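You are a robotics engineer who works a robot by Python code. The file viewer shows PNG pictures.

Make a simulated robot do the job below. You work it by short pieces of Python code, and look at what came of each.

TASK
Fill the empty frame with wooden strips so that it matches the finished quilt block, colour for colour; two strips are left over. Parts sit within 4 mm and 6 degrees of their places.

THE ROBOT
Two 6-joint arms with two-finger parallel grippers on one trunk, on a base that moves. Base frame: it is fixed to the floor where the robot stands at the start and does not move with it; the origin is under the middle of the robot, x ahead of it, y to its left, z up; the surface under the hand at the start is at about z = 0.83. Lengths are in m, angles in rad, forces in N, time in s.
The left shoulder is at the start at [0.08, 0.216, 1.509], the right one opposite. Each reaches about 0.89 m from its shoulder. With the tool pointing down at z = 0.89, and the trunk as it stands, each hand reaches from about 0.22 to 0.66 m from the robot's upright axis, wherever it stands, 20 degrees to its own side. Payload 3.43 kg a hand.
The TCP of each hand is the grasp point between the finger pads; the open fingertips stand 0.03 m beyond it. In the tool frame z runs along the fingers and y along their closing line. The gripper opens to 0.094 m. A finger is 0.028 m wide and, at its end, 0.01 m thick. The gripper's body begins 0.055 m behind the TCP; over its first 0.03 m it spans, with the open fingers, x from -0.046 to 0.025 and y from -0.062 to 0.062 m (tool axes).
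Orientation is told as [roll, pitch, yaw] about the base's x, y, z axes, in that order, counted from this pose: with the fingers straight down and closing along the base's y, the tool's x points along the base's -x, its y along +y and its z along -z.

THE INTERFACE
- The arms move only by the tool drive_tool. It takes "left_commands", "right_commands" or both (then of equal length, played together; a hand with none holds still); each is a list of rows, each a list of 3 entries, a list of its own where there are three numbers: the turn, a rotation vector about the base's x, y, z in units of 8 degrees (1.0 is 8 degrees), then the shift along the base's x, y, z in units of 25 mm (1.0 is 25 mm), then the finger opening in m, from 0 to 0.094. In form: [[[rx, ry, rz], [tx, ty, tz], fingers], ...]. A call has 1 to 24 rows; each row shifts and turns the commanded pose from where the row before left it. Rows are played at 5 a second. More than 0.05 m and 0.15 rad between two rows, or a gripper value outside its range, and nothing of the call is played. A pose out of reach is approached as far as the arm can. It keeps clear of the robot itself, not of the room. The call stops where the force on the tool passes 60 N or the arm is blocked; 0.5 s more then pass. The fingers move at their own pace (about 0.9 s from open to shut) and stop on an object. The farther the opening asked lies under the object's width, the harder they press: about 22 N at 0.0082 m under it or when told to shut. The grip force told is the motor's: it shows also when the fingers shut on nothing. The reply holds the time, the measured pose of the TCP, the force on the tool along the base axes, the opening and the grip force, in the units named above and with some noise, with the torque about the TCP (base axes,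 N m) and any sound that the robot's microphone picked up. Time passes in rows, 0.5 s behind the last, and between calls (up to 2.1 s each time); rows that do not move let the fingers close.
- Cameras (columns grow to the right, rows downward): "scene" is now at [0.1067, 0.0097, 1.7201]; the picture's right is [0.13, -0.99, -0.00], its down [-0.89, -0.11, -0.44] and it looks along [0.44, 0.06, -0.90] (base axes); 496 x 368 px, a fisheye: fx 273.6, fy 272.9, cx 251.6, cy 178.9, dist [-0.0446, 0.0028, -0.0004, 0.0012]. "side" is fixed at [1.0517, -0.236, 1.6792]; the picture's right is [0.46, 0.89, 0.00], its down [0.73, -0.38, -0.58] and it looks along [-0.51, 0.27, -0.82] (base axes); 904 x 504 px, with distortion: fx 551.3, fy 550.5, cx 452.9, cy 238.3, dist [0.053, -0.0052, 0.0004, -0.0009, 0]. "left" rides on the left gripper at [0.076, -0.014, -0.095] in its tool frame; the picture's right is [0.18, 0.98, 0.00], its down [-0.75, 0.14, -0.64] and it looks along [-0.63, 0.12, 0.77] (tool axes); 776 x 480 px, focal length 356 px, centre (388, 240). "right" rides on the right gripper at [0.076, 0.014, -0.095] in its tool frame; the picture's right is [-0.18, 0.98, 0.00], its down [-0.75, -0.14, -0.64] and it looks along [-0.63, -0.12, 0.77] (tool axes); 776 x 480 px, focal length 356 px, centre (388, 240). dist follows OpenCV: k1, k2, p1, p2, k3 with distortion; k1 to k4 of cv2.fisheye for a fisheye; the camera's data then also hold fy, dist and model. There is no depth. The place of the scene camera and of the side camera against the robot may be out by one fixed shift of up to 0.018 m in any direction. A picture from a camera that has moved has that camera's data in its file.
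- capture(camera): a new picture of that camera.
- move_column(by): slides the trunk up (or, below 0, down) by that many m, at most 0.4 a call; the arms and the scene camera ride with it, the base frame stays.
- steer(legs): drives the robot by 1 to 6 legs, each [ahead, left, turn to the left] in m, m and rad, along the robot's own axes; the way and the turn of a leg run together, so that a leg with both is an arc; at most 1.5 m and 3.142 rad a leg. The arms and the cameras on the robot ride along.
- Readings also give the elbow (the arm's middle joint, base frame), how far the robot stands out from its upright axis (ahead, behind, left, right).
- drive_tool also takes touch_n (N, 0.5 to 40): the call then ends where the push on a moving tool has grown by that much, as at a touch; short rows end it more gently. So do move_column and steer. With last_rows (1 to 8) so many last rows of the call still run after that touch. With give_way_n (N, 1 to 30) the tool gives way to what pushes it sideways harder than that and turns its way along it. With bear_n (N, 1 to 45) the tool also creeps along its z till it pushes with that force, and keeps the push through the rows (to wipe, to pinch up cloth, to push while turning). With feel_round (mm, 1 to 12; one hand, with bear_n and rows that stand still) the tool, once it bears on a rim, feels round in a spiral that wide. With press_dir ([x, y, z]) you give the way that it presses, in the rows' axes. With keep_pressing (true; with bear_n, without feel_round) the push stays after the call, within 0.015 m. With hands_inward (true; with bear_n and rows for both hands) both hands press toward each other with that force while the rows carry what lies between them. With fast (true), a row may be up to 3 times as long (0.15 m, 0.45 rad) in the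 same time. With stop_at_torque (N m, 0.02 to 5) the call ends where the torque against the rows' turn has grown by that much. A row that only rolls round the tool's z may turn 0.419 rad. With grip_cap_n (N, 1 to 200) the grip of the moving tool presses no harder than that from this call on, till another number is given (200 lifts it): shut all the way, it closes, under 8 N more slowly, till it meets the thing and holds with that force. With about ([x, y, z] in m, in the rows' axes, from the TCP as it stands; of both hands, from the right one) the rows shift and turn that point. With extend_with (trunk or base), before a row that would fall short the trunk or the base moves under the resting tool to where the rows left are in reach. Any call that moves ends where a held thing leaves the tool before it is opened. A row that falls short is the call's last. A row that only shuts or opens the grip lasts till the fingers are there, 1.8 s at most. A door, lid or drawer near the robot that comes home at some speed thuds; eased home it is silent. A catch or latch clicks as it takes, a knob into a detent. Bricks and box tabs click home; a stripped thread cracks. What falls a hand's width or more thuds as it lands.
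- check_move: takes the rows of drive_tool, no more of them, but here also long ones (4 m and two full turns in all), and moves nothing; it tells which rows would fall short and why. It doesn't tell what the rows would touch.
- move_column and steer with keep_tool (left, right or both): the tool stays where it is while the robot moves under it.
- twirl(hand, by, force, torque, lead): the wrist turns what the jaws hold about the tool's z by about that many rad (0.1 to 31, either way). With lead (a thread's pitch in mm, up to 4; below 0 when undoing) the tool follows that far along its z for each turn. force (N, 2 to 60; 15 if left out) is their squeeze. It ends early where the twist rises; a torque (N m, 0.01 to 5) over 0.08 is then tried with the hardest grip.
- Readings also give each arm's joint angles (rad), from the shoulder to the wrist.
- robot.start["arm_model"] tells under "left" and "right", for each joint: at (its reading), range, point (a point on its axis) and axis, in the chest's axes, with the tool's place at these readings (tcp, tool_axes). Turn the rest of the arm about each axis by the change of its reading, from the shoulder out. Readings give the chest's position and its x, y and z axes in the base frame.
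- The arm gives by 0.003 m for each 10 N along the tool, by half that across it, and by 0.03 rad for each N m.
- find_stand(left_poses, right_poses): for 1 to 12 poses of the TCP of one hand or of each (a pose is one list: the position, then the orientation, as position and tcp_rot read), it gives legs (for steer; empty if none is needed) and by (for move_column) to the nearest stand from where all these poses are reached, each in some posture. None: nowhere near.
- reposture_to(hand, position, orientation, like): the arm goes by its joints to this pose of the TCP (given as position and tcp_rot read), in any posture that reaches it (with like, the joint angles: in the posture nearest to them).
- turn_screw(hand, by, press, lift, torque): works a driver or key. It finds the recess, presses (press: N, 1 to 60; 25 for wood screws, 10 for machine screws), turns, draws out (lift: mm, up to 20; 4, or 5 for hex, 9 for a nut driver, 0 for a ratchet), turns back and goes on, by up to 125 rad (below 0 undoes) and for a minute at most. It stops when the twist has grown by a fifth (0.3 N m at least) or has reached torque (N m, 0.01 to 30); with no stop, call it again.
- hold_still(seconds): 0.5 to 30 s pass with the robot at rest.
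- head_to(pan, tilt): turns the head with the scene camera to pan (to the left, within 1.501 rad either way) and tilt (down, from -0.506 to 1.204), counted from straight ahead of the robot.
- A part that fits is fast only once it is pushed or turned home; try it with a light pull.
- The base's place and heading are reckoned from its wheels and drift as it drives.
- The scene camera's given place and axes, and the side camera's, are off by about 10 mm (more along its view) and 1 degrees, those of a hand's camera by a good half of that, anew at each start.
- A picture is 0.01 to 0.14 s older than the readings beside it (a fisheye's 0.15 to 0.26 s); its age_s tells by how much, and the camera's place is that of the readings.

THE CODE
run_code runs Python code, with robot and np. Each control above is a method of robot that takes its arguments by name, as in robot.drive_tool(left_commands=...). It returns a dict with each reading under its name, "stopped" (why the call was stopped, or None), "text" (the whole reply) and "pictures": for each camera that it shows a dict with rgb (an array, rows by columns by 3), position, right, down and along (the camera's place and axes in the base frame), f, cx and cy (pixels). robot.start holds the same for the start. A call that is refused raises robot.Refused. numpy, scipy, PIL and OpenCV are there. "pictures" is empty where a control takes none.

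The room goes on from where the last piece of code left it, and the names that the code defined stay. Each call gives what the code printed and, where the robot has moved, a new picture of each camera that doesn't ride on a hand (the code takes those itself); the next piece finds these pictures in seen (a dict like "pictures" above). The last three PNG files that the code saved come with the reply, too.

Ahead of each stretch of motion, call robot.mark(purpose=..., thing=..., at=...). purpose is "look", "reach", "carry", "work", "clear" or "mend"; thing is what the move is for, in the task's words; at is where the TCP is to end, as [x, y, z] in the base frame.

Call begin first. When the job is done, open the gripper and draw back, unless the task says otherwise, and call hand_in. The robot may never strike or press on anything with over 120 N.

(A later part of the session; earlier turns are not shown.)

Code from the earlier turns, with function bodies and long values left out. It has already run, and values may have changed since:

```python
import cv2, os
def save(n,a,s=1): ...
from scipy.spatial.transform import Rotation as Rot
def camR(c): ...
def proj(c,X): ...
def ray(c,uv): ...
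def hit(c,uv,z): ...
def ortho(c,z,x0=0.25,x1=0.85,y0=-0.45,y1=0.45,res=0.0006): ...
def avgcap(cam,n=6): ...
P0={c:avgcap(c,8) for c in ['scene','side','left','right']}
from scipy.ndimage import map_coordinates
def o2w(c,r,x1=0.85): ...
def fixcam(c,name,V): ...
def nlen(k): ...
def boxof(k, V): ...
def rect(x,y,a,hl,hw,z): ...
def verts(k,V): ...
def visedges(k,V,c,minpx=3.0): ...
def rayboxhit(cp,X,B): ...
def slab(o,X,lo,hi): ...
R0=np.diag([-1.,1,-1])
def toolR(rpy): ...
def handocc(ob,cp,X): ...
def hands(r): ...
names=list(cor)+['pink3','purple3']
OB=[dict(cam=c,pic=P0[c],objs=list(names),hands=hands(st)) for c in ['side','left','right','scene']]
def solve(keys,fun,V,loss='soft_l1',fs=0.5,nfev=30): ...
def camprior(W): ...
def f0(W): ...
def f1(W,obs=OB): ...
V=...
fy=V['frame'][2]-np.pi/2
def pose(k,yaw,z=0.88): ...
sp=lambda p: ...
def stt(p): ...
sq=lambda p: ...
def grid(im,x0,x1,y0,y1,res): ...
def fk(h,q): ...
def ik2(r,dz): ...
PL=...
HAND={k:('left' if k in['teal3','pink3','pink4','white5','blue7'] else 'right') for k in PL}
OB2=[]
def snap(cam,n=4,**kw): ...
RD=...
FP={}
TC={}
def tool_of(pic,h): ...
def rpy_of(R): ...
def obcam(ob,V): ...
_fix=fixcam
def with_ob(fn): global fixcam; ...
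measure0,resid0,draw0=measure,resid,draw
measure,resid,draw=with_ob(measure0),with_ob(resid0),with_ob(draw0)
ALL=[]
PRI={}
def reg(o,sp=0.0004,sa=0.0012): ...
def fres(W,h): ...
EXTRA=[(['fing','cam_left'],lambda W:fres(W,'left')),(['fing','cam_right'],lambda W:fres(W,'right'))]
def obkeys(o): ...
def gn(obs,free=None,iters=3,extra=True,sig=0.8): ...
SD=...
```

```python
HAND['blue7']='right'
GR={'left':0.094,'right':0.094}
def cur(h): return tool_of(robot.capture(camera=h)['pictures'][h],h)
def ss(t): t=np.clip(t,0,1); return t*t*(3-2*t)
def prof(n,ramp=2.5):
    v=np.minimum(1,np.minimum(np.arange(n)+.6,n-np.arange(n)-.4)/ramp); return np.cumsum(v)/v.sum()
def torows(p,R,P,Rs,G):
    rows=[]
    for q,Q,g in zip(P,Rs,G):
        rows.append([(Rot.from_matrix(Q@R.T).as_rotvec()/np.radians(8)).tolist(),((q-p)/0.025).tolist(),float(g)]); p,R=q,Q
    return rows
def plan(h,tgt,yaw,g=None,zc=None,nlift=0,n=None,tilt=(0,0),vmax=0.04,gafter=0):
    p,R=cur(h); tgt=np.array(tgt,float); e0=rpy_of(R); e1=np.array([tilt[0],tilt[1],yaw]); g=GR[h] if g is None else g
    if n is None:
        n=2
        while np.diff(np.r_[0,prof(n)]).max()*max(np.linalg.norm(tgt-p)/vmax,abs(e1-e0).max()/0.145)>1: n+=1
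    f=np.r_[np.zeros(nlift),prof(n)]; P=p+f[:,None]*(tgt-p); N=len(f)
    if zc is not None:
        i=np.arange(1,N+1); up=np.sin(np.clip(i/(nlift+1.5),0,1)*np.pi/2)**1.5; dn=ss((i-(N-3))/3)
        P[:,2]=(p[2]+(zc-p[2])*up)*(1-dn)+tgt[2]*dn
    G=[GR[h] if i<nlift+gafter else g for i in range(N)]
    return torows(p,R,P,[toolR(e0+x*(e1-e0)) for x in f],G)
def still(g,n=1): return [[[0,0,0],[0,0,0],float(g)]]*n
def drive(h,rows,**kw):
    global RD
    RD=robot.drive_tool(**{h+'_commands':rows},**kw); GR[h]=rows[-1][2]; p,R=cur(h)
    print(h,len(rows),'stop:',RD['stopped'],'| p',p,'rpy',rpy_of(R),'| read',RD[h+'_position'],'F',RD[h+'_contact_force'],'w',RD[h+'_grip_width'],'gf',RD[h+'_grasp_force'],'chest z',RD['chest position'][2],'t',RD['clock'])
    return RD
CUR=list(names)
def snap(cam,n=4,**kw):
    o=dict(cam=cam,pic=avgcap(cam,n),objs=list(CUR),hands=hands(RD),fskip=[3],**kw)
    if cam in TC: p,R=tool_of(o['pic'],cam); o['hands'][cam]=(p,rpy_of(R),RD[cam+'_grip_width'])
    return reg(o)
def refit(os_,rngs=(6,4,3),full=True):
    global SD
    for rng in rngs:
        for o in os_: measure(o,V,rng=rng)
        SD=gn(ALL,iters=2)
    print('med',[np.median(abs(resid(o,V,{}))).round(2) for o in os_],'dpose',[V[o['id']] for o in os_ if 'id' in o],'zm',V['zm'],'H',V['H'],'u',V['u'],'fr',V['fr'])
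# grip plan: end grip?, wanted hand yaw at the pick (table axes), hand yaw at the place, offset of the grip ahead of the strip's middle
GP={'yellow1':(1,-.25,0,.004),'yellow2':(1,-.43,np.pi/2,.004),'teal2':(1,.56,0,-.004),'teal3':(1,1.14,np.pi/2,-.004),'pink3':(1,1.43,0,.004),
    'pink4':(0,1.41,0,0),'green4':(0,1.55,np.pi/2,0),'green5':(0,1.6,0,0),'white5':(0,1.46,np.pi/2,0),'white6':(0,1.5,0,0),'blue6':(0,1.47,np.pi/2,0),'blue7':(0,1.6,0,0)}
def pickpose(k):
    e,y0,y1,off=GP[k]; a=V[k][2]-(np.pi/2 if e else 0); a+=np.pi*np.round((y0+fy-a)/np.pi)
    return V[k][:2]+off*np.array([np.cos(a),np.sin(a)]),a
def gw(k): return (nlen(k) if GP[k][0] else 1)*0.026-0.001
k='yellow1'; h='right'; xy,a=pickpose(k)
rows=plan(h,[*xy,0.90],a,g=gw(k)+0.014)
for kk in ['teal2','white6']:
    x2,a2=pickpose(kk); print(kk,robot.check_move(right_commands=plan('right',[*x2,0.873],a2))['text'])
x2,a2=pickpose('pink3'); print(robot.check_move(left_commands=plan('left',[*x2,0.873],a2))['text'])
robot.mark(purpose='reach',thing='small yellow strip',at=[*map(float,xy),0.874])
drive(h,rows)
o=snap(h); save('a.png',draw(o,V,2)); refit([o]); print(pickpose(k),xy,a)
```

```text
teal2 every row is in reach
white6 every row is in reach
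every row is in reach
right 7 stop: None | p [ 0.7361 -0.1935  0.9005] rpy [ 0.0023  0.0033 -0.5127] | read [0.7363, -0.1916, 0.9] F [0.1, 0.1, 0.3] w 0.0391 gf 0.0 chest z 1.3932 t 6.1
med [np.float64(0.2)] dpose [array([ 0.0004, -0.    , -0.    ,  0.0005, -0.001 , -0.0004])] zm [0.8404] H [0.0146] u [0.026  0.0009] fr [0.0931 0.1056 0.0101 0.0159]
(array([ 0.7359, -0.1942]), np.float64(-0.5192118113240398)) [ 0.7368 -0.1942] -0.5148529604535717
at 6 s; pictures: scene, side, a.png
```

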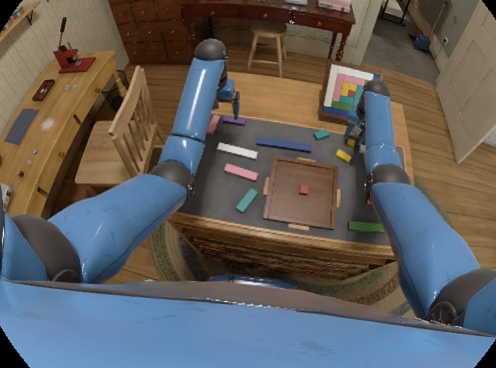

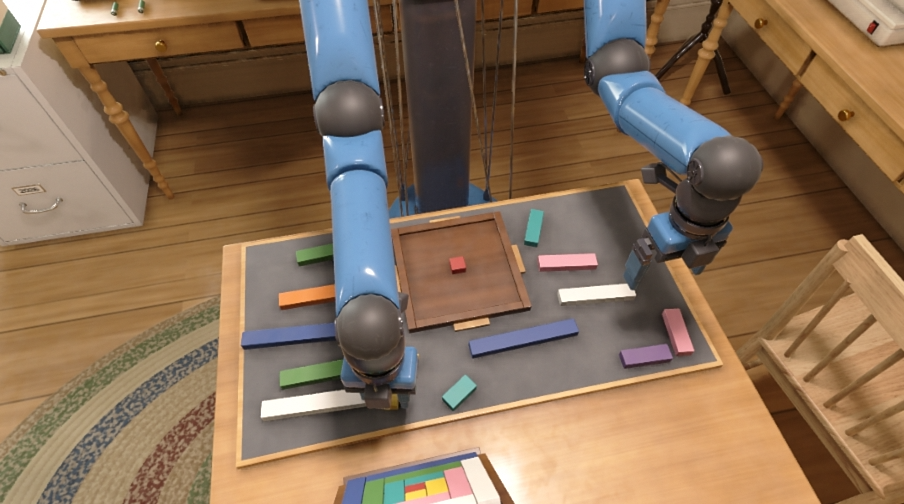

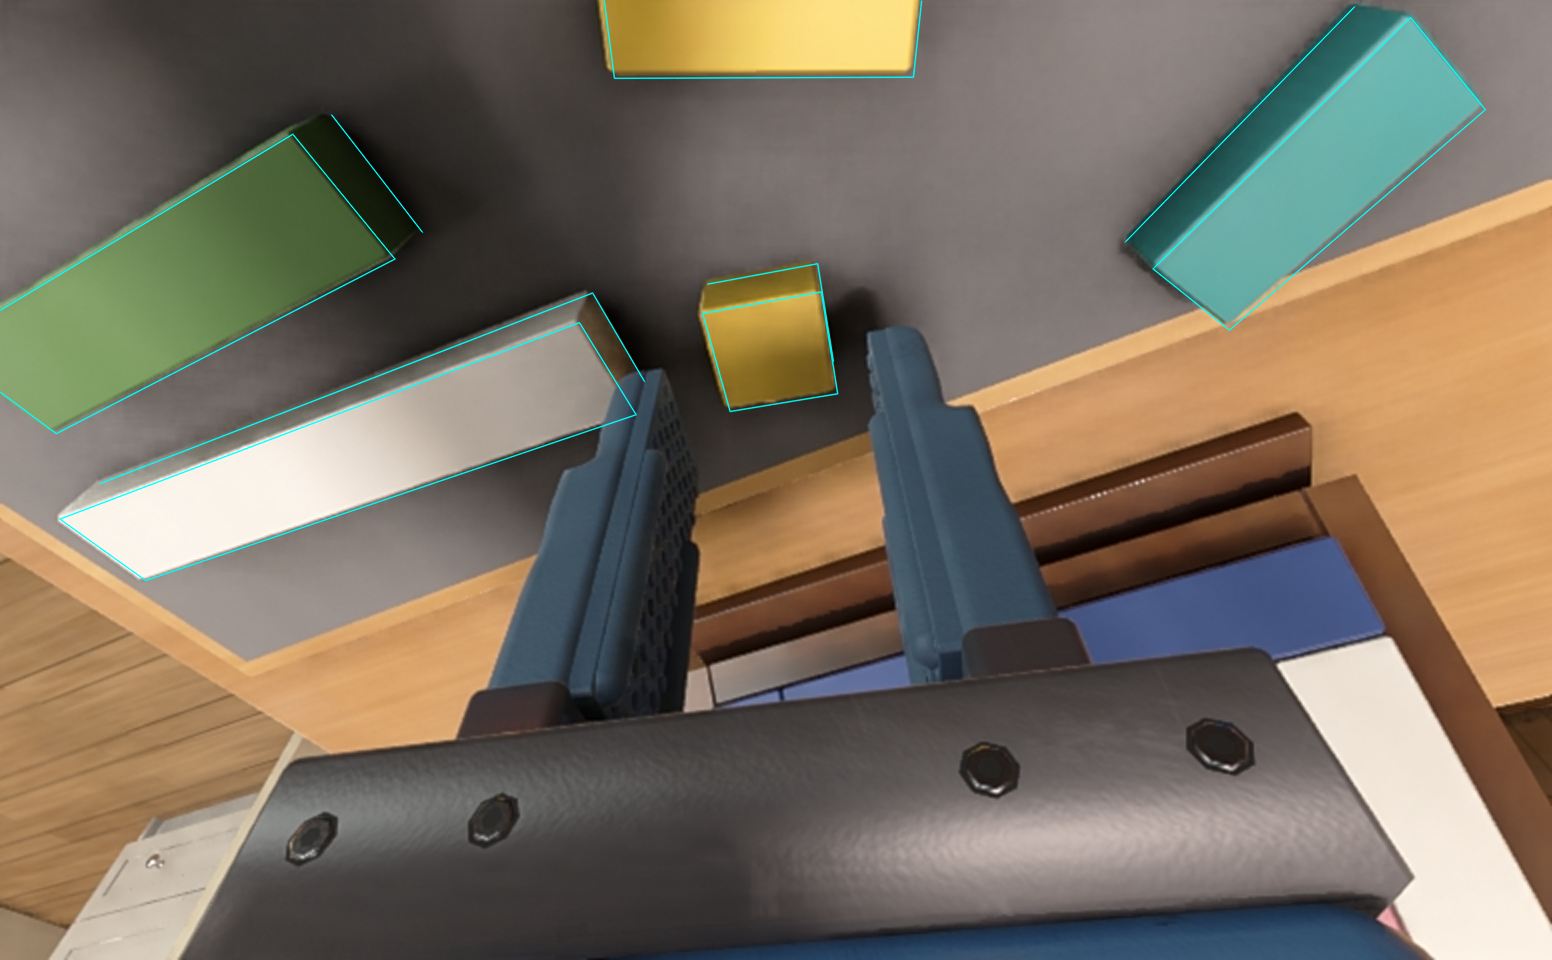

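```python
verts0=verts; boxof0=boxof
def verts(k,V):
    if len(V[k])==6:
        x,y,a,z,r1,r2=V[k]; u,g=V['u']; H=V['H'][0]
        v=np.vstack([rect(0,0,0,(nlen(k)*u-g)/2,(u-g)/2,H/2),rect(0,0,0,(nlen(k)*u-g)/2,(u-g)/2,-H/2)])
        return v@Rot.from_euler('xyz',[r1,r2,a]).as_matrix().T+[x,y,z]
    return verts0(k,V)
def boxof(k,V):
    B=boxof0(k,V)
    return B[:5]+(V[k][3]-V['H'][0]/2,V[k][3]+V['H'][0]/2) if len(V[k])==6 else B
def handocc(ob,cp,X):
    m=np.zeros(len(X),bool)
    for h in ['left','right']:
        p,rp,w=ob['hands'][h]; R=toolR(rp); o=R.T@(cp-p); Xt=(X-p)@R; e=.0015 if ob['cam']==h else .004
        bs=[([-.05,-.068,-.2],[.028,.068,-.052])]
        for th,z in [(.012,.03+e),(.02,.008),(.026,-.038)]: bs+=[([-.015-e,w/2-e,-.06],[.015+e,w/2+th+e,z]),([-.015-e,-w/2-th-e,-.06],[.015+e,-w/2+e,z])]
        if ob['cam']!=h: bs.append(([-.06,-.06,-.3],[.1,.06,-.07]))
        for lo,hi in bs: m|=slab(o,Xt,np.array(lo),np.array(hi))
    return m
def faxes():
    a=V['frame'][2]-np.pi/2; return a,np.array([np.cos(a),np.sin(a)]),np.array([-np.sin(a),np.cos(a)])
U=0.026
def place_of(k,ds=0,dt=0):
    a,n_,l_=faxes(); s,t,hz=PL[k]; return V['frame'][:2]+(s*U+ds)*n_+(t*U+dt)*l_, a+hz*np.pi/2
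def err_of(k,key):
    a,n_,l_=faxes(); xy,an=place_of(k); d=V[key][:2]-xy; per=np.pi/2 if nlen(k)==1 else np.pi
    return np.array([d@n_*1e3,d@l_*1e3,np.degrees((V[key][2]-an+per/2)%per-per/2)])
INH={}
def grasp(k,tip,sq=0.006):
    h=HAND[k]; xy,a=pickpose(k); z=V['zm'][0]+0.03+tip
    drive(h,plan(h,[*xy,z],a,n=3)+still(GR[h])+still(gw(k)-sq))
    p,R=cur(h); INH[k]=(R.T@(np.r_[V[k][:2],V['zm'][0]+V['H'][0]/2]-p),V[k][2]-rpy_of(R)[2]); CUR.remove(k); print('in hand',INH[k])
def carry(k,zh,zc=0.917,ds=0,dt=0):
    h=HAND[k]; xy,an=place_of(k,ds,dt); ya=faxes()[0]+GP[k][2]; t=xy+GP[k][3]*np.array([np.cos(ya),np.sin(ya)])
    robot.mark(purpose='carry',thing=k[:-1]+' strip',at=[*map(float,t),float(V['zm'][0]+V['fr'][2]+V['H'][0]/2+INH[k][0][2]+(0 if GP[k][0] else .006))])
    drive(h,plan(h,[*t,zh],ya,zc=zc,nlift=2))
def seeheld(k,tag='h'):
    h=HAND[k]; p,R=cur(h); key=k+'_'+tag; c=p+R@(INH[k][0]*[1,0,1]); an=rpy_of(R)[2]+np.round(INH[k][1]/(np.pi/2))*np.pi/2
    V[key]=np.array([c[0],c[1],an,c[2],0,0]); PRI[key]=(V[key].copy(),np.array([.001,.001,.01,.001,.02,.02]))
    o=snap(h); o['objs'].append(key); refit([o]); p,R=truetool(o)
    print('held: in tool',R.T@(V[key][[0,1,3]]-p),'yaw',V[key][2]-an,'tilt',V[key][4:],'bottom over floor',V[key][3]-V['H'][0]/2-V['zm'][0]-V['fr'][2],'err',err_of(k,key),'sd',SD.get(key))
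    return o
def truetool(o):
    h=o['cam']; p,R=tool_of(o['pic'],h); d=V[o['id']]; Q=Rot.from_rotvec(d[3:]).as_matrix(); c=o['pic']['position']
    return c+d[:3]+Q@(p-c),Q@R
k='yellow1'
grasp(k,0.004)
if 0.02<RD['right_grip_width']<0.027:
    carry(k,0.906); o=seeheld(k); save('a.png',draw(o,V,2)); save('b.png',o['pic']['rgb'],2)
```

```text
right 5 stop: None | p [ 0.7361 -0.195   0.8737] rpy [-0.0032 -0.0042 -0.5204] | read [0.7365, -0.1943, 0.874] F [-0.1, 0.6, 0.6] w 0.0248 gf 13.5 chest z 1.3932 t 8.3
in hand (array([0.0046, 0.0006, 0.0259]), np.float64(1.5719515873178864))
right 11 stop: None | p [0.5981 0.002  0.9062] rpy [ 0.0002 -0.0026 -0.2647] | read [0.5974, 0.003, 0.9046] F [-0.2, -0.3, 0.4] w 0.0248 gf 13.3 chest z 1.3932 t 10.9
med [np.float64(0.16)] dpose [array([-0.0005,  0.0005, -0.    , -0.0003,  0.001 ,  0.0002])] zm [0.8409] H [0.0146] u [0.026  0.0009] fr [0.093  0.1055 0.0103 0.016 ]
held: in tool [ 0.0049 -0.0003  0.026 ] yaw 0.0007542875993435949 tilt [0.0537 0.0004] bottom over floor 0.02166798017972841 err [-0.5147 -0.3545  0.2673] sd [0.0006 0.001  0.0076 0.0008 0.0064 0.0132]
at 11 s; pictures: scene, side, a.png, b.png
```

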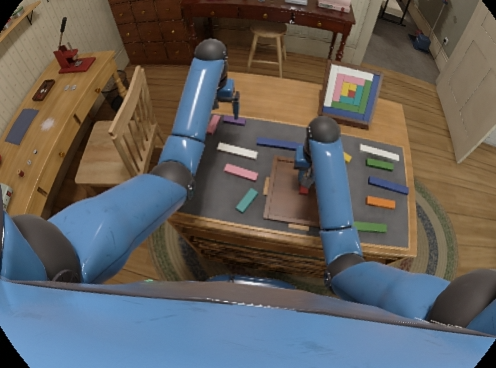

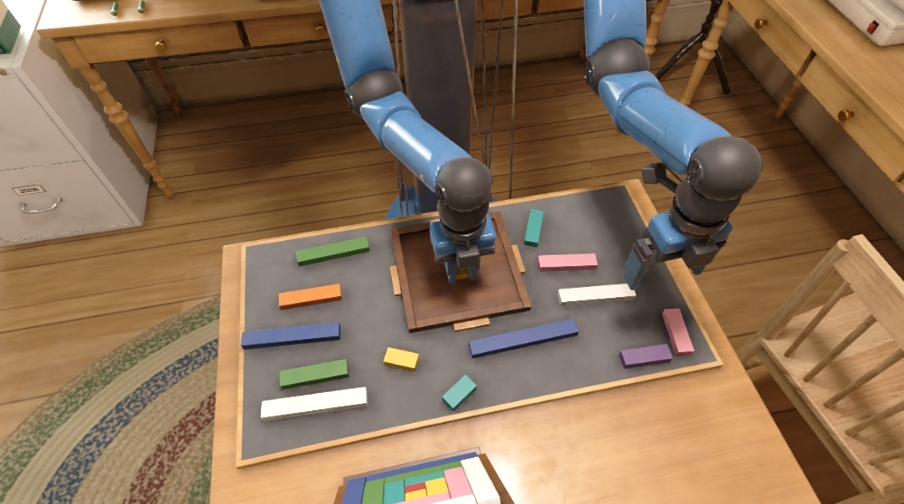

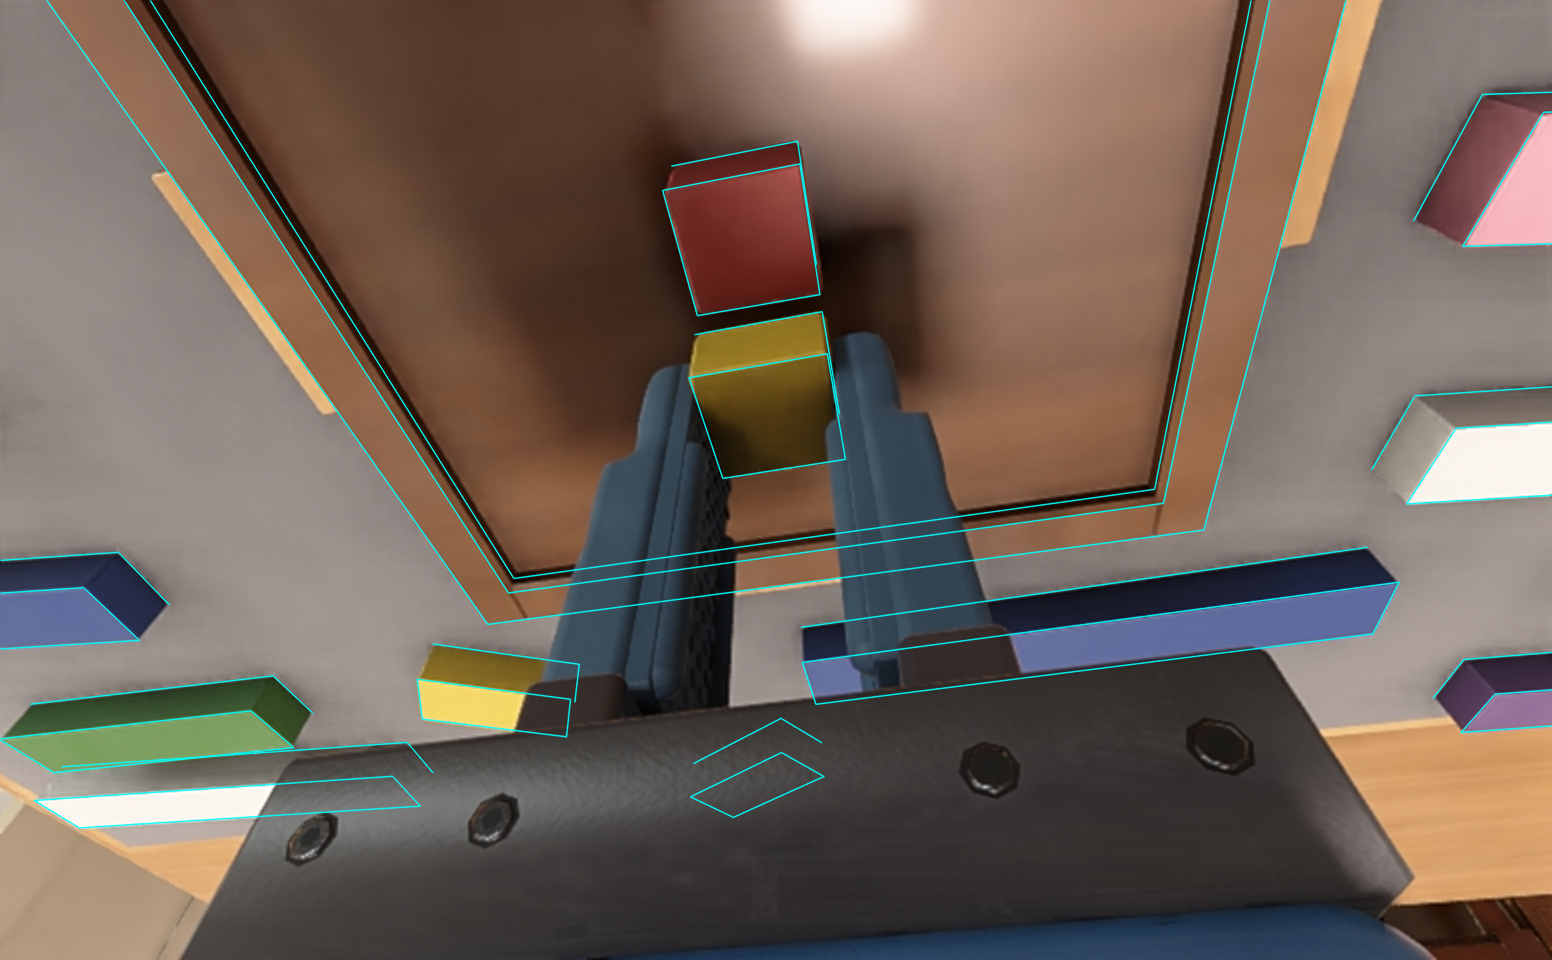

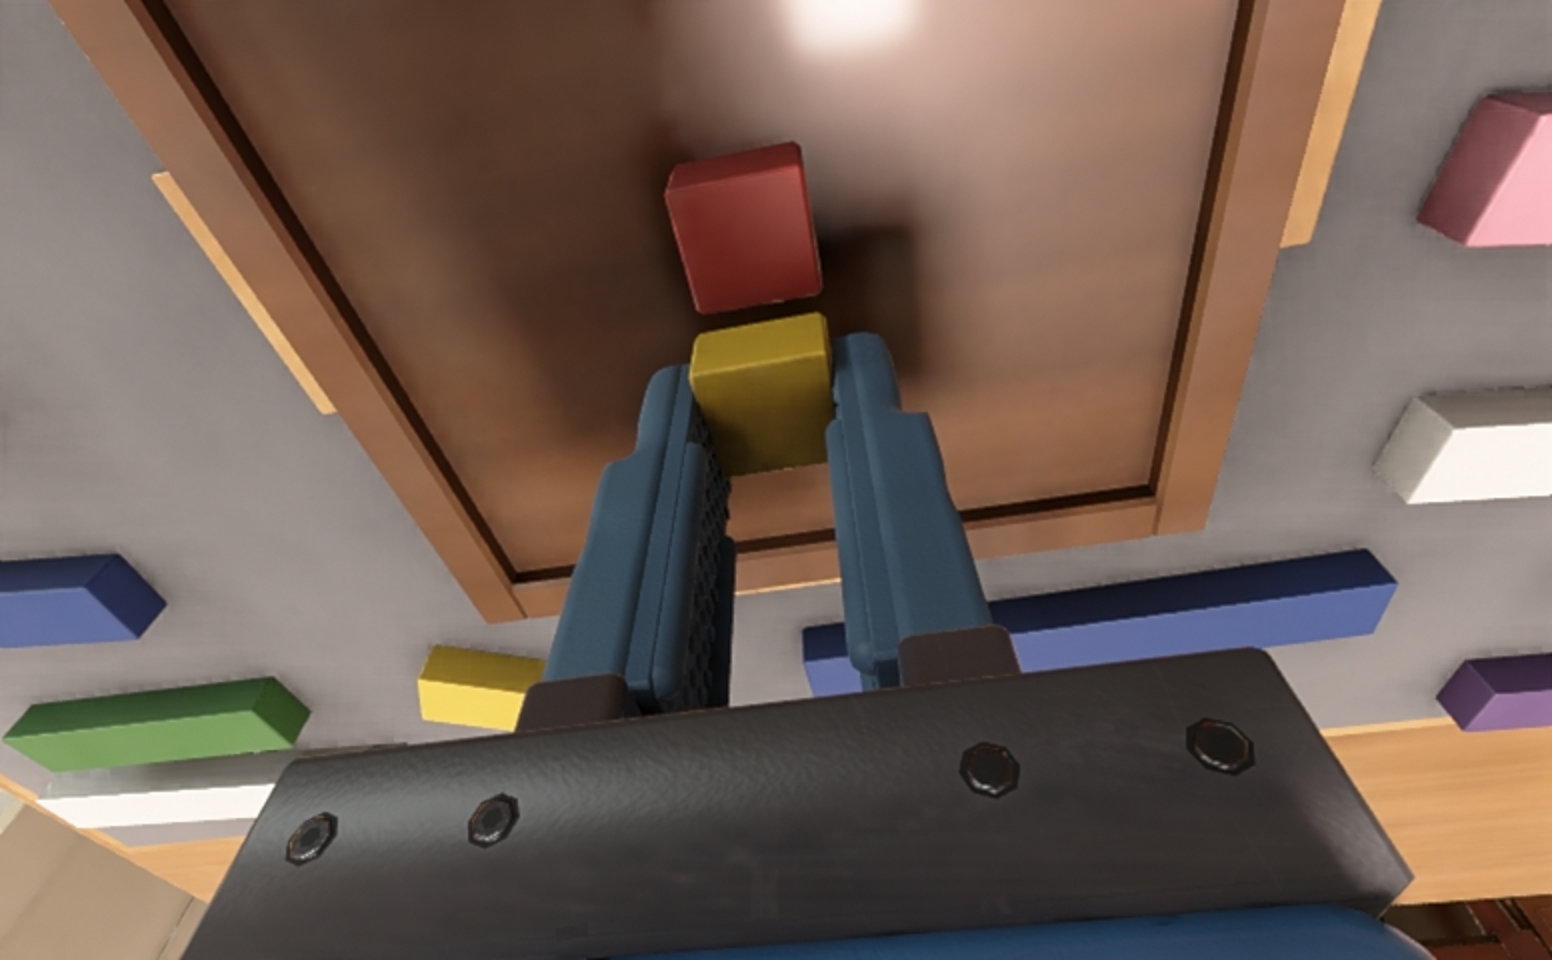

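```python
V['fr'][0]=0.0915
for rng in (2,2,2.5):
    for oo in ALL:
        oo['fskip']=[] if (oo['cam'] in TC and not oo.get('pre') and oo['pic']['position'][2]<1.1) else [2,3]
        measure(oo,V,rng=rng)
    SD=gn(ALL,iters=3)
for kk in ['H','u','zm','fr','frame','red1','fing','cam_left','cam_right','yellow1_h']: print(kk,V[kk],SD[kk])
def gam(im,g=.6): return (255*(im/255)**g).astype(np.uint8)
def raw(o,s,c): return cv2.resize(o['pic']['rgb'][c[1]:c[3],c[0]:c[2]],None,fx=s,fy=s,interpolation=cv2.INTER_CUBIC)
c=(310,60,460,260); save('a.png',gam(np.hstack([draw(o,V,5,c),raw(o,5,c)])))
c=(540,180,700,320); save('b.png',gam(np.hstack([draw(o,V,5,c),raw(o,5,c)])))
```

```text
H [0.0146] [0.0001]
u [0.026  0.0009] [0. 0.]
zm [0.8408] [0.0009]
fr [0.0906 0.1055 0.0108 0.0159] [0.0001 0.0001 0.0002 0.0001]
frame [0.5682 0.0106 1.3024] [0.0005 0.0004 0.0014]
red1 [0.5681 0.0102 1.2946] [0.0005 0.0004 0.0057]
fing [0.0134 0.0473 0.0293] [0.0002 0.0003 0.0008]
cam_left [ 0.0018 -0.0019  0.0052 -0.0025  0.013   0.0033] [0.0003 0.0006 0.0009 0.0019 0.0018 0.0012]
cam_right [ 0.     -0.0047 -0.0006 -0.0029 -0.     -0.0084] [0.0003 0.0005 0.0008 0.001  0.0011 0.001 ]
yellow1_h [0.5928 0.0034 1.3067 0.8801 0.0549 0.0003] [0.0006 0.001  0.0076 0.0008 0.0064 0.0132]
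at 11 s; pictures: a.png, b.png
```

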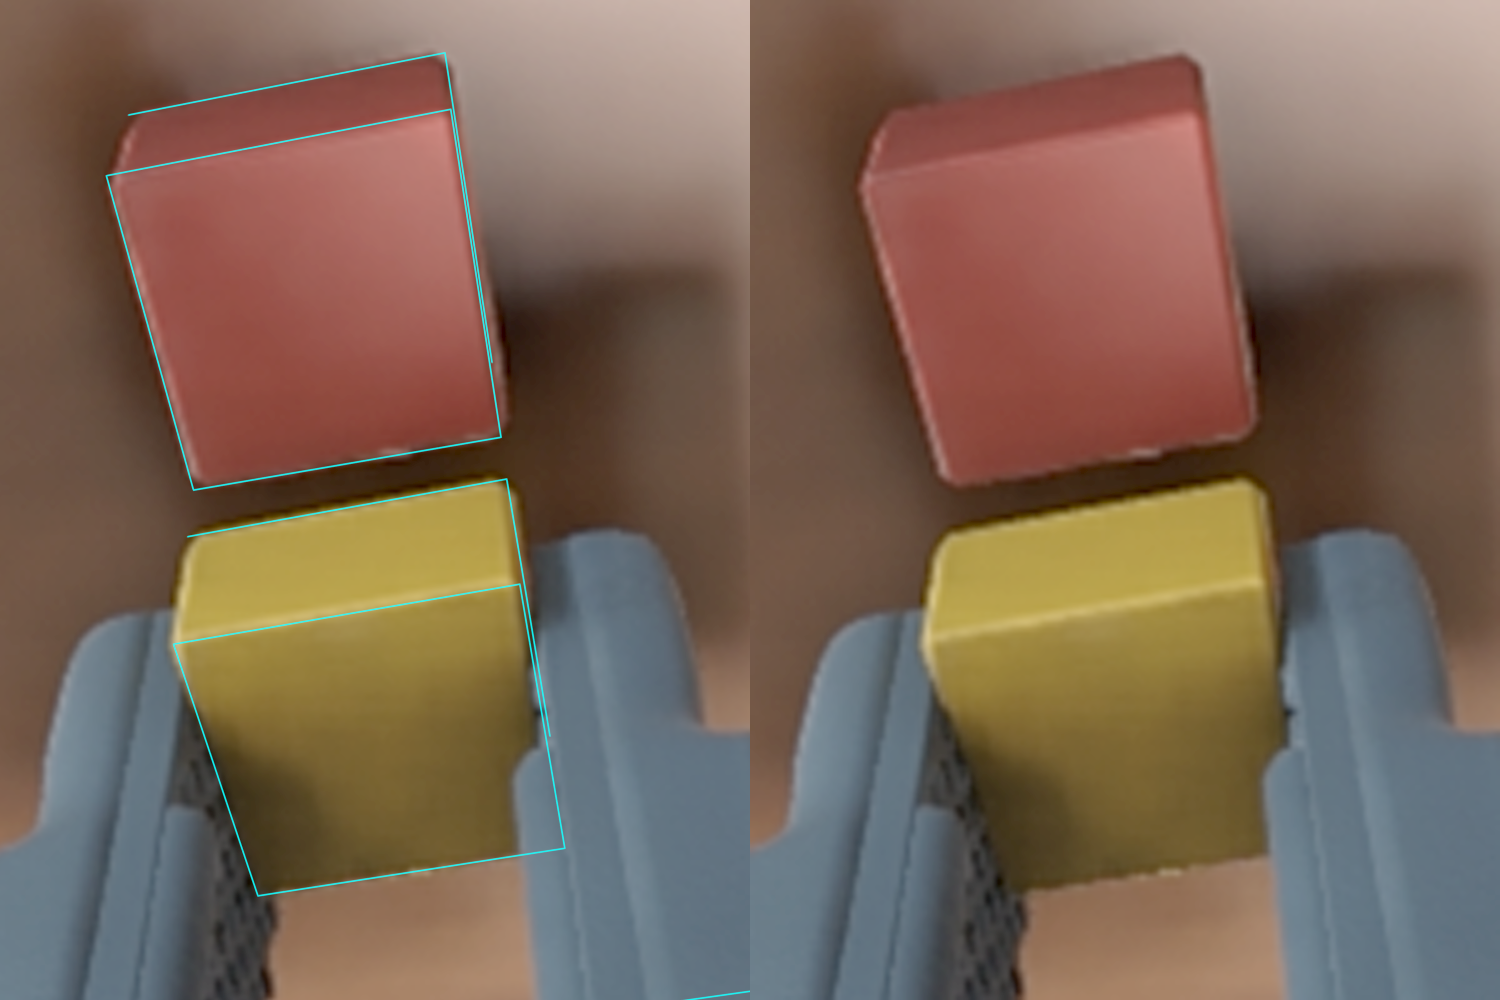

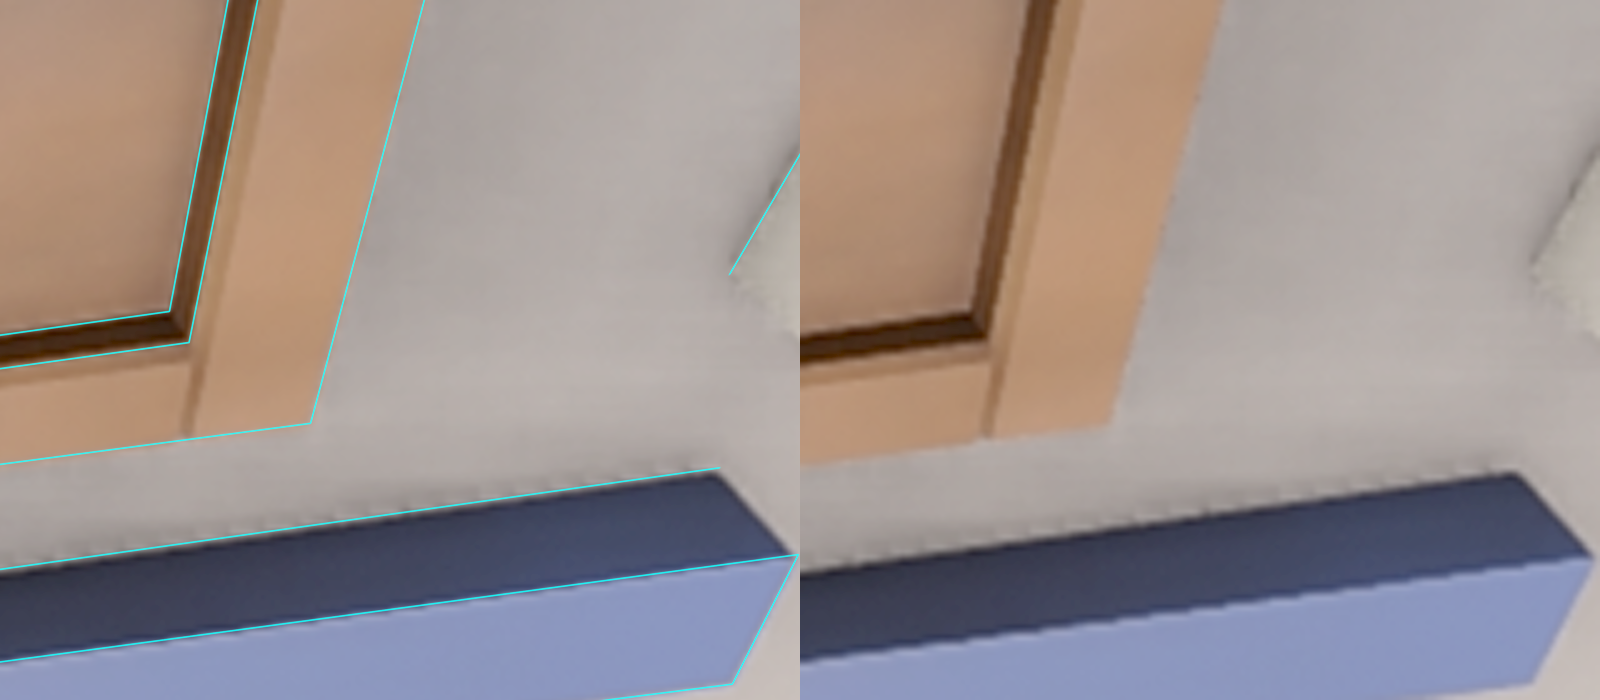

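```python
V['H']=np.array([0.015,0.001]); V['fr']=np.array([0.0915,0.1055,0.010,0.016,0.0015])
PRI['H']=(np.array([.015,.001]),np.array([.005,.0005])); PRI['fr']=(V['fr'].copy(),np.full(5,.003))
def verts0(k,V):
    if k.startswith('frame'):
        x,y,a=V[k]; ai,ao,zf,zt,ch=V['fr']; zm=V['zm'][0]
        return np.vstack([rect(x,y,a,ao,ao,zm+zt),rect(x,y,a,ao,ao,zm),rect(x,y,a,ai,ai,zm+zt-ch),rect(x,y,a,ai,ai,zm+zf)])
    x,y,a,hl,hw,z0,z1=boxof(k,V); return np.vstack([rect(x,y,a,hl,hw,z1),rect(x,y,a,hl,hw,z0)])
def nrm(v): return v/np.sqrt(v@v)
def edgepts(k,v,a,b,t,V,cp):
    X=v[a]+t[:,None]*(v[b]-v[a])
    if k.startswith('frame'): return X
    o=a//4*4; n1=nrm(v[a]-v[(a+4)%8]); n2=nrm((v[a]+v[b])/2-v[o:o+4].mean(0)); w=cp-v[a]; c1,c2=w@n1,w@n2
    n=(n1+n2)/2**.5 if c1*c2>0 else nrm(abs(c2)*n1+abs(c1)*n2)
    return X+V['H'][1]*(n-n1-n2)
def measure(ob,V,rng=3.0,step=4,thr=5):
    c=obcam(ob,V); im=ob.setdefault('im',cv2.GaussianBlur(ob['pic']['rgb'].astype(np.float32),(0,0),0.6)); Hh,Ww=im.shape[:2]; M=[]; cp=c['position']
    BX={k:boxof(k,V) for k in ob['objs'] if not k.startswith('frame')}
    for k in ob['objs']:
        if k in ob.get('skip',[]): continue
        v=verts(k,V)
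        if ((v-cp)@c['along']).min()<0.01: continue
        for a,b,wpx in visedges(k,V,c):
            if k.startswith('frame') and (a//4) in ob.get('fskip',[]): continue
            L=np.linalg.norm(np.diff(proj(c,v[[a,b]]),axis=0)); n=int(min(max(L/step,2),24)); e=min(max(3.0/L,0.0025/np.linalg.norm(v[b]-v[a])),0.35)
            t=np.linspace(e,1-e,n); X=edgepts(k,v,a,b,t,V,cp); uv=proj(c,X); tg=proj(c,X+1e-3*(v[b]-v[a]))-uv; tg/=np.linalg.norm(tg,axis=1,keepdims=True); nr=tg[:,::-1]*[1,-1]
            ok=(uv[:,0]>6)&(uv[:,0]<Ww-7)&(uv[:,1]>6)&(uv[:,1]<Hh-7)
            if not ok.any(): continue
            ok&=~handocc(ob,cp,X)
            if k.startswith('frame') and 4<=a<8: ok&=(abs(t-.5)>0.18)
            for k2,B in BX.items():
                if k2!=k: ok&=~rayboxhit(cp,X+([0,0,.0008] if a<4 else 0),B)
            if not ok.any(): continue
            t,uv,nr,tg=t[ok],uv[ok],nr[ok],tg[ok]
            r=min(rng,max(wpx*0.45,1.2)) if rng<4 else rng
            s=np.arange(-r-.5,r+.51,0.25); pr=0
            for q in (-1,0,1):
                pts=uv[:,None]+s[None,:,None]*nr[:,None]+q*tg[:,None]
                pr=pr+np.stack([map_coordinates(im[...,ch],[pts[...,1],pts[...,0]],order=1,mode='nearest') for ch in range(3)],-1)/3
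            g=np.linalg.norm(pr[:,4:]-pr[:,:-4],axis=-1); s2=s[2:-2]; j=g.argmax(1); gm=g.max(1)
            good=(gm>thr)&(j>0)&(j<len(s2)-1)
            w=np.clip(g-0.7*gm[:,None],0,None)*(abs(s2[None]-s2[j][:,None])<1.3); d=(w*s2).sum(1)/(w.sum(1)+1e-9)
            wt=0.5 if (a<4 and wpx<99) else 1.
            if good.any(): M.append((k,a,b,t[good],(uv+d[:,None]*nr)[good],nr[good]*wt))
    ob['M']=M; return M
def resid(ob,V,vc):
    if not ob['M']: return np.zeros(0)
    c=obcam(ob,V); X=[]
    for k,a,b,t,uv,nr in ob['M']:
        if k not in vc: vc[k]=verts(k,V)
        X.append(edgepts(k,vc[k],a,b,t,V,c['position']))
    uv=np.vstack([m[4] for m in ob['M']]); nr=np.vstack([m[5] for m in ob['M']])
    return ((proj(c,np.vstack(X))-uv)*nr).sum(1)
def split(o):
    D={}
    for m in o['M']: D.setdefault(m[0],[]).append(m)
    return [dict(o,M=M) for M in D.values()]
gn0=gn
def gn(obs,**kw): return gn0([s for o in obs for s in split(o)],**kw)
import time; t0=time.time()
for rng in (2.5,2.5):
    for oo in ALL: measure(oo,V,rng=rng)
    SD=gn(ALL,iters=3)
print(time.time()-t0)
for kk in ['H','u','zm','fr','frame','red1','fing','cam_left','cam_right','yellow1_h']: print(kk,(V[kk]*1e3).round(2),(SD[kk]*1e3).round(2))
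print(err_of('yellow1','yellow1_h'))
```

```text
3.908040761947632
H [15.14  0.87] [0.14 0.19]
u [26.05  0.54] [0.04 0.09]
zm [840.43] [0.86]
fr [ 91.45 105.44   9.87  16.4    1.63] [0.16 0.16 0.21 0.2  0.23]
frame [ 568.21   10.42 1302.29] [0.49 0.35 1.38]
red1 [ 568.31   10.04 1300.59] [0.49 0.36 6.94]
fing [13.35 47.28 29.23] [0.18 0.28 0.8 ]
cam_left [ 1.73 -1.77  5.11 -3.17 12.48  3.18] [0.34 0.6  0.88 2.01 1.85 1.21]
cam_right [ 0.1  -4.48 -0.55 -4.04  0.45 -8.28] [0.25 0.52 0.84 1.01 1.08 1.06]
yellow1_h [ 592.74    3.41 1306.57  880.04   42.79   -0.25] [ 0.56  0.97  7.92  0.79  9.58 13.53]
[-0.4938 -0.2558  0.2452]
at 11 s; pictures: none, as the robot has not moved
```

```python
CMD={h:np.zeros(6) for h in TC}; LOG=[]
drive0=drive
def drive(h,rows,**kw):
    r=drive0(h,rows,**kw); CMD[h]=CMD[h]+np.r_[np.sum([x[1] for x in rows],0)*.025,np.sum([x[0] for x in rows],0)*np.radians(8)]; return r
snap0=snap
def snap(cam,**kw):
    o=snap0(cam,**kw)
    if cam in TC: o['cmd']=CMD[cam].copy(); o['fskip']=[]
    else: o['fskip']=[2,3]
    return o
o['cmd']=CMD['right'].copy()
def outward(k):
    a,n_,l_=faxes(); s,t,hz=PL[k]; return n_*np.sign(s) if hz else l_*np.sign(t)
def relrows(D,dr,g):
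    # D: offsets from the pose now; dr: turn, spread over the first rows
    rows=[]; p=np.zeros(3); m=min(2,len(D))
    for i,q in enumerate(D):
        q=np.array(q,float); rows.append([(np.array(dr)/m/np.radians(8)*(i<m)).tolist(),((q-p)/.025).tolist(),float(g)]); p=q
    return rows
def delta(k,o,key,zb,ds=0,dt=0):
    xy,an=place_of(k,ds,dt); p,R=truetool(o); e=rpy_of(R); dyaw=-np.radians(err_of(k,key)[2])
    dr=Rot.from_matrix(toolR([0,0,e[2]+dyaw])@R.T).as_rotvec(); dr[:2]*=.5
    c=V[key][[0,1,3]]; c2=p+Rot.from_rotvec(dr).apply(c-p)
    return np.r_[xy,V['zm'][0]+V['fr'][2]+V['H'][0]/2+zb]-c2,dr
def lower(k,o,key,zb,ds=0,dt=0,out=0.0025,zs=0.0008):
    h=HAND[k]; d,dr=delta(k,o,key,zb,ds,dt); w=np.r_[outward(k)*out,0]; xy=d*[1,1,0]; z=np.array([0,0,1.])
    D=[(xy+w)*.7+z*d[2]*.25,xy+w+z*d[2]*.65,xy+w*.9+z*(d[2]+zs+.001),d+w*.35+z*zs,d]
    drive(h,relrows(D,dr,GR[h])+still(GR[h],2))
k='yellow1'; lower(k,o,'yellow1_h',0.0,ds=-0.0003,dt=-0.0002)
o=seeheld(k,'l'); c=(310,60,460,260); save('a.png',gam(np.hstack([draw(o,V,5,c),raw(o,5,c)])))
def cmdlog(h):
    for x in ALL:
        if x['cam']==h and 'cmd' in x: print(x['id'],((truetool(x)[0]-x['cmd'][:3])*1e3).round(1),((tool_of(x['pic'],h)[0]-x['cmd'][:3])*1e3).round(1),rpy_of(truetool(x)[1])-[0,0,x['cmd'][5]])
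cmdlog('right')
```

```text
right 7 stop: None | p [0.5991 0.0031 0.8841] rpy [-0.0011 -0.0016 -0.2732] | read [0.5991, 0.0038, 0.8837] F [1.0, -0.2, -0.8] w 0.0248 gf 13.2 chest z 1.3932 t 12.4
med [np.float64(0.11)] dpose [array([-0.0008, -0.0001, -0.0001,  0.001 ,  0.0004, -0.0005])] zm [0.8408] H [0.0151 0.0009] u [0.026  0.0005] fr [0.0912 0.1054 0.0101 0.0164 0.0014]
held: in tool [0.0044 0.0002 0.0261] yaw 5.802751152783614e-05 tilt [-0.0011  0.0001] bottom over floor -0.0005599313301615678 err [ 0.4907  0.9443 -0.2063] sd [0.0007 0.001  0.0086 0.0008 0.0123 0.0143]
o10 [597.9   2.3 906. ] [598.1   2.  906.2] [-0.0009 -0.0022 -0.2643]
o11 [598.1   3.1 906.2] [598.9   3.1 906.3] [-0.0002 -0.0009 -0.2694]
at 12 s; pictures: scene, side, a.png
```

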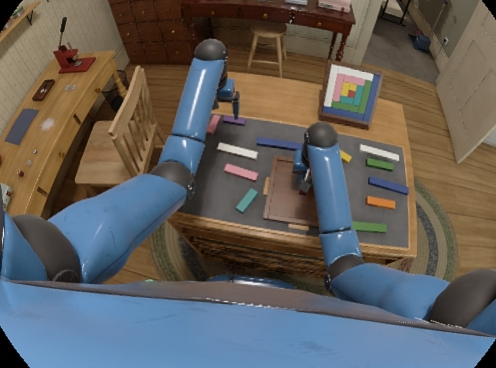

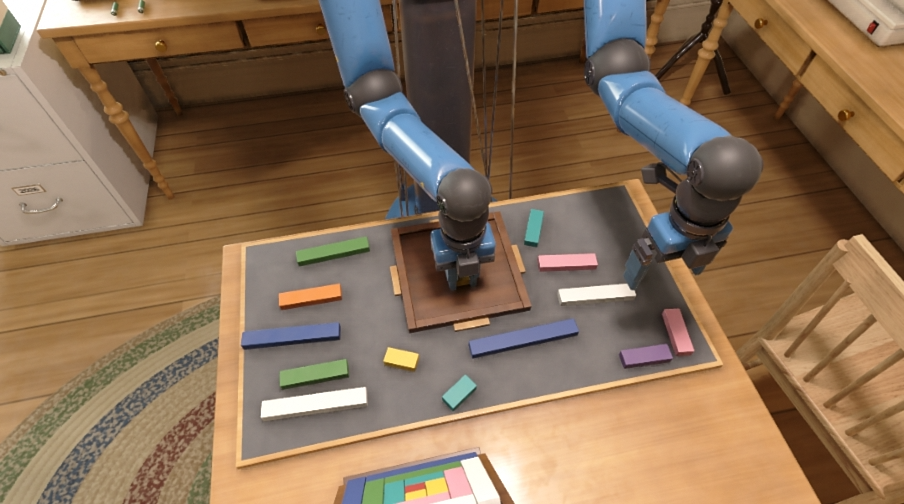

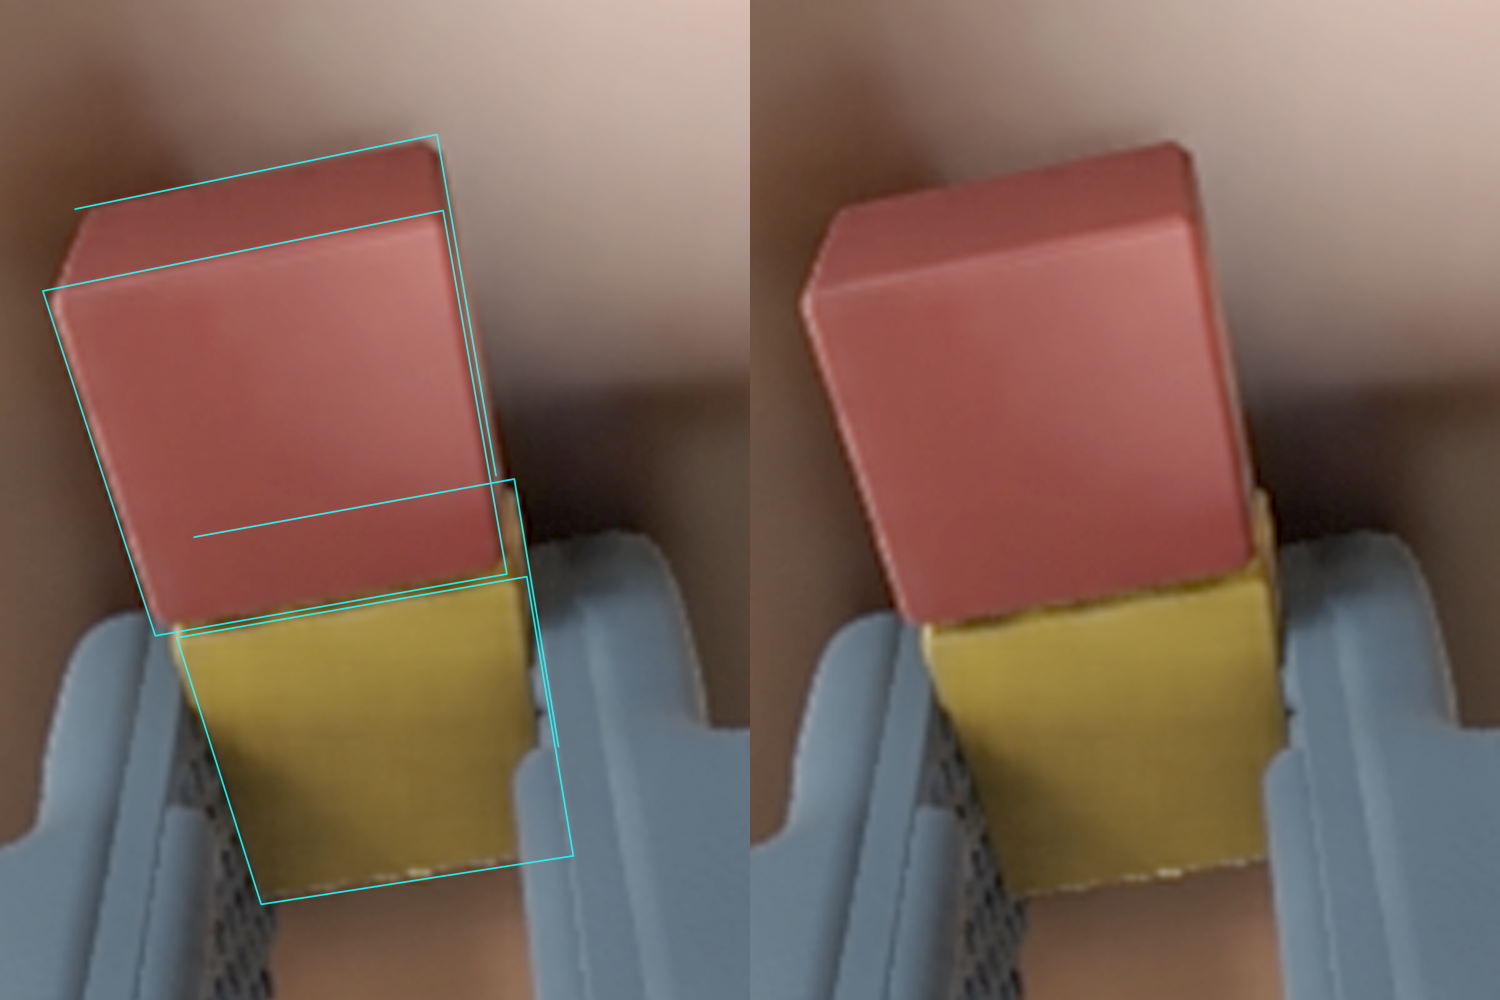

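```python
def nudge(h,ds,dt,dz=0,dyaw=0):
    a,n_,l_=faxes(); drive(h,relrows([np.r_[ds*n_+dt*l_,dz]],[0,0,dyaw],GR[h])+still(GR[h],2))
nudge('right',-0.0009,-0.0012,-0.0002)
o=seeheld(k,'m'); save('a.png',gam(np.hstack([draw(o,V,5,c),raw(o,5,c)]))); cmdlog('right')
PL['red1']=(0,0,1); print(err_of('red1','red1'))
```

```text
right 3 stop: None | p [0.5971 0.0027 0.8834] rpy [ 0.0011 -0.0029 -0.2735] | read [0.5981, 0.0025, 0.8843] F [3.6, 0.0, 0.8] w 0.0248 gf 13.1 chest z 1.3932 t 13.1
med [np.float64(0.18)] dpose [array([ 0.0006, -0.0004,  0.0003, -0.0005,  0.0003, -0.0009])] zm [0.8407] H [0.0151 0.0009] u [0.026  0.0005] fr [0.0911 0.1054 0.0103 0.0164 0.0011]
held: in tool [0.0046 0.0003 0.0258] yaw -0.0002716048990820674 tilt [ 0.0042 -0.0004] bottom over floor -0.000590956385486589 err [ 0.0789  0.082  -0.2295] sd [0.0007 0.001  0.0086 0.0008 0.0121 0.0143]
o10 [597.7   2.4 905.9] [598.1   2.  906.2] [-0.0007 -0.0024 -0.2642]
o11 [597.9   3.2 906.1] [598.9   3.1 906.3] [-0.     -0.0011 -0.2693]
o12 [598.7   3.2 906.1] [598.1   3.7 905.8] [ 0.0005 -0.0027 -0.2701]
[ 0.1226 -0.2651 -0.1663]
at 13 s; pictures: scene, side, a.png
```

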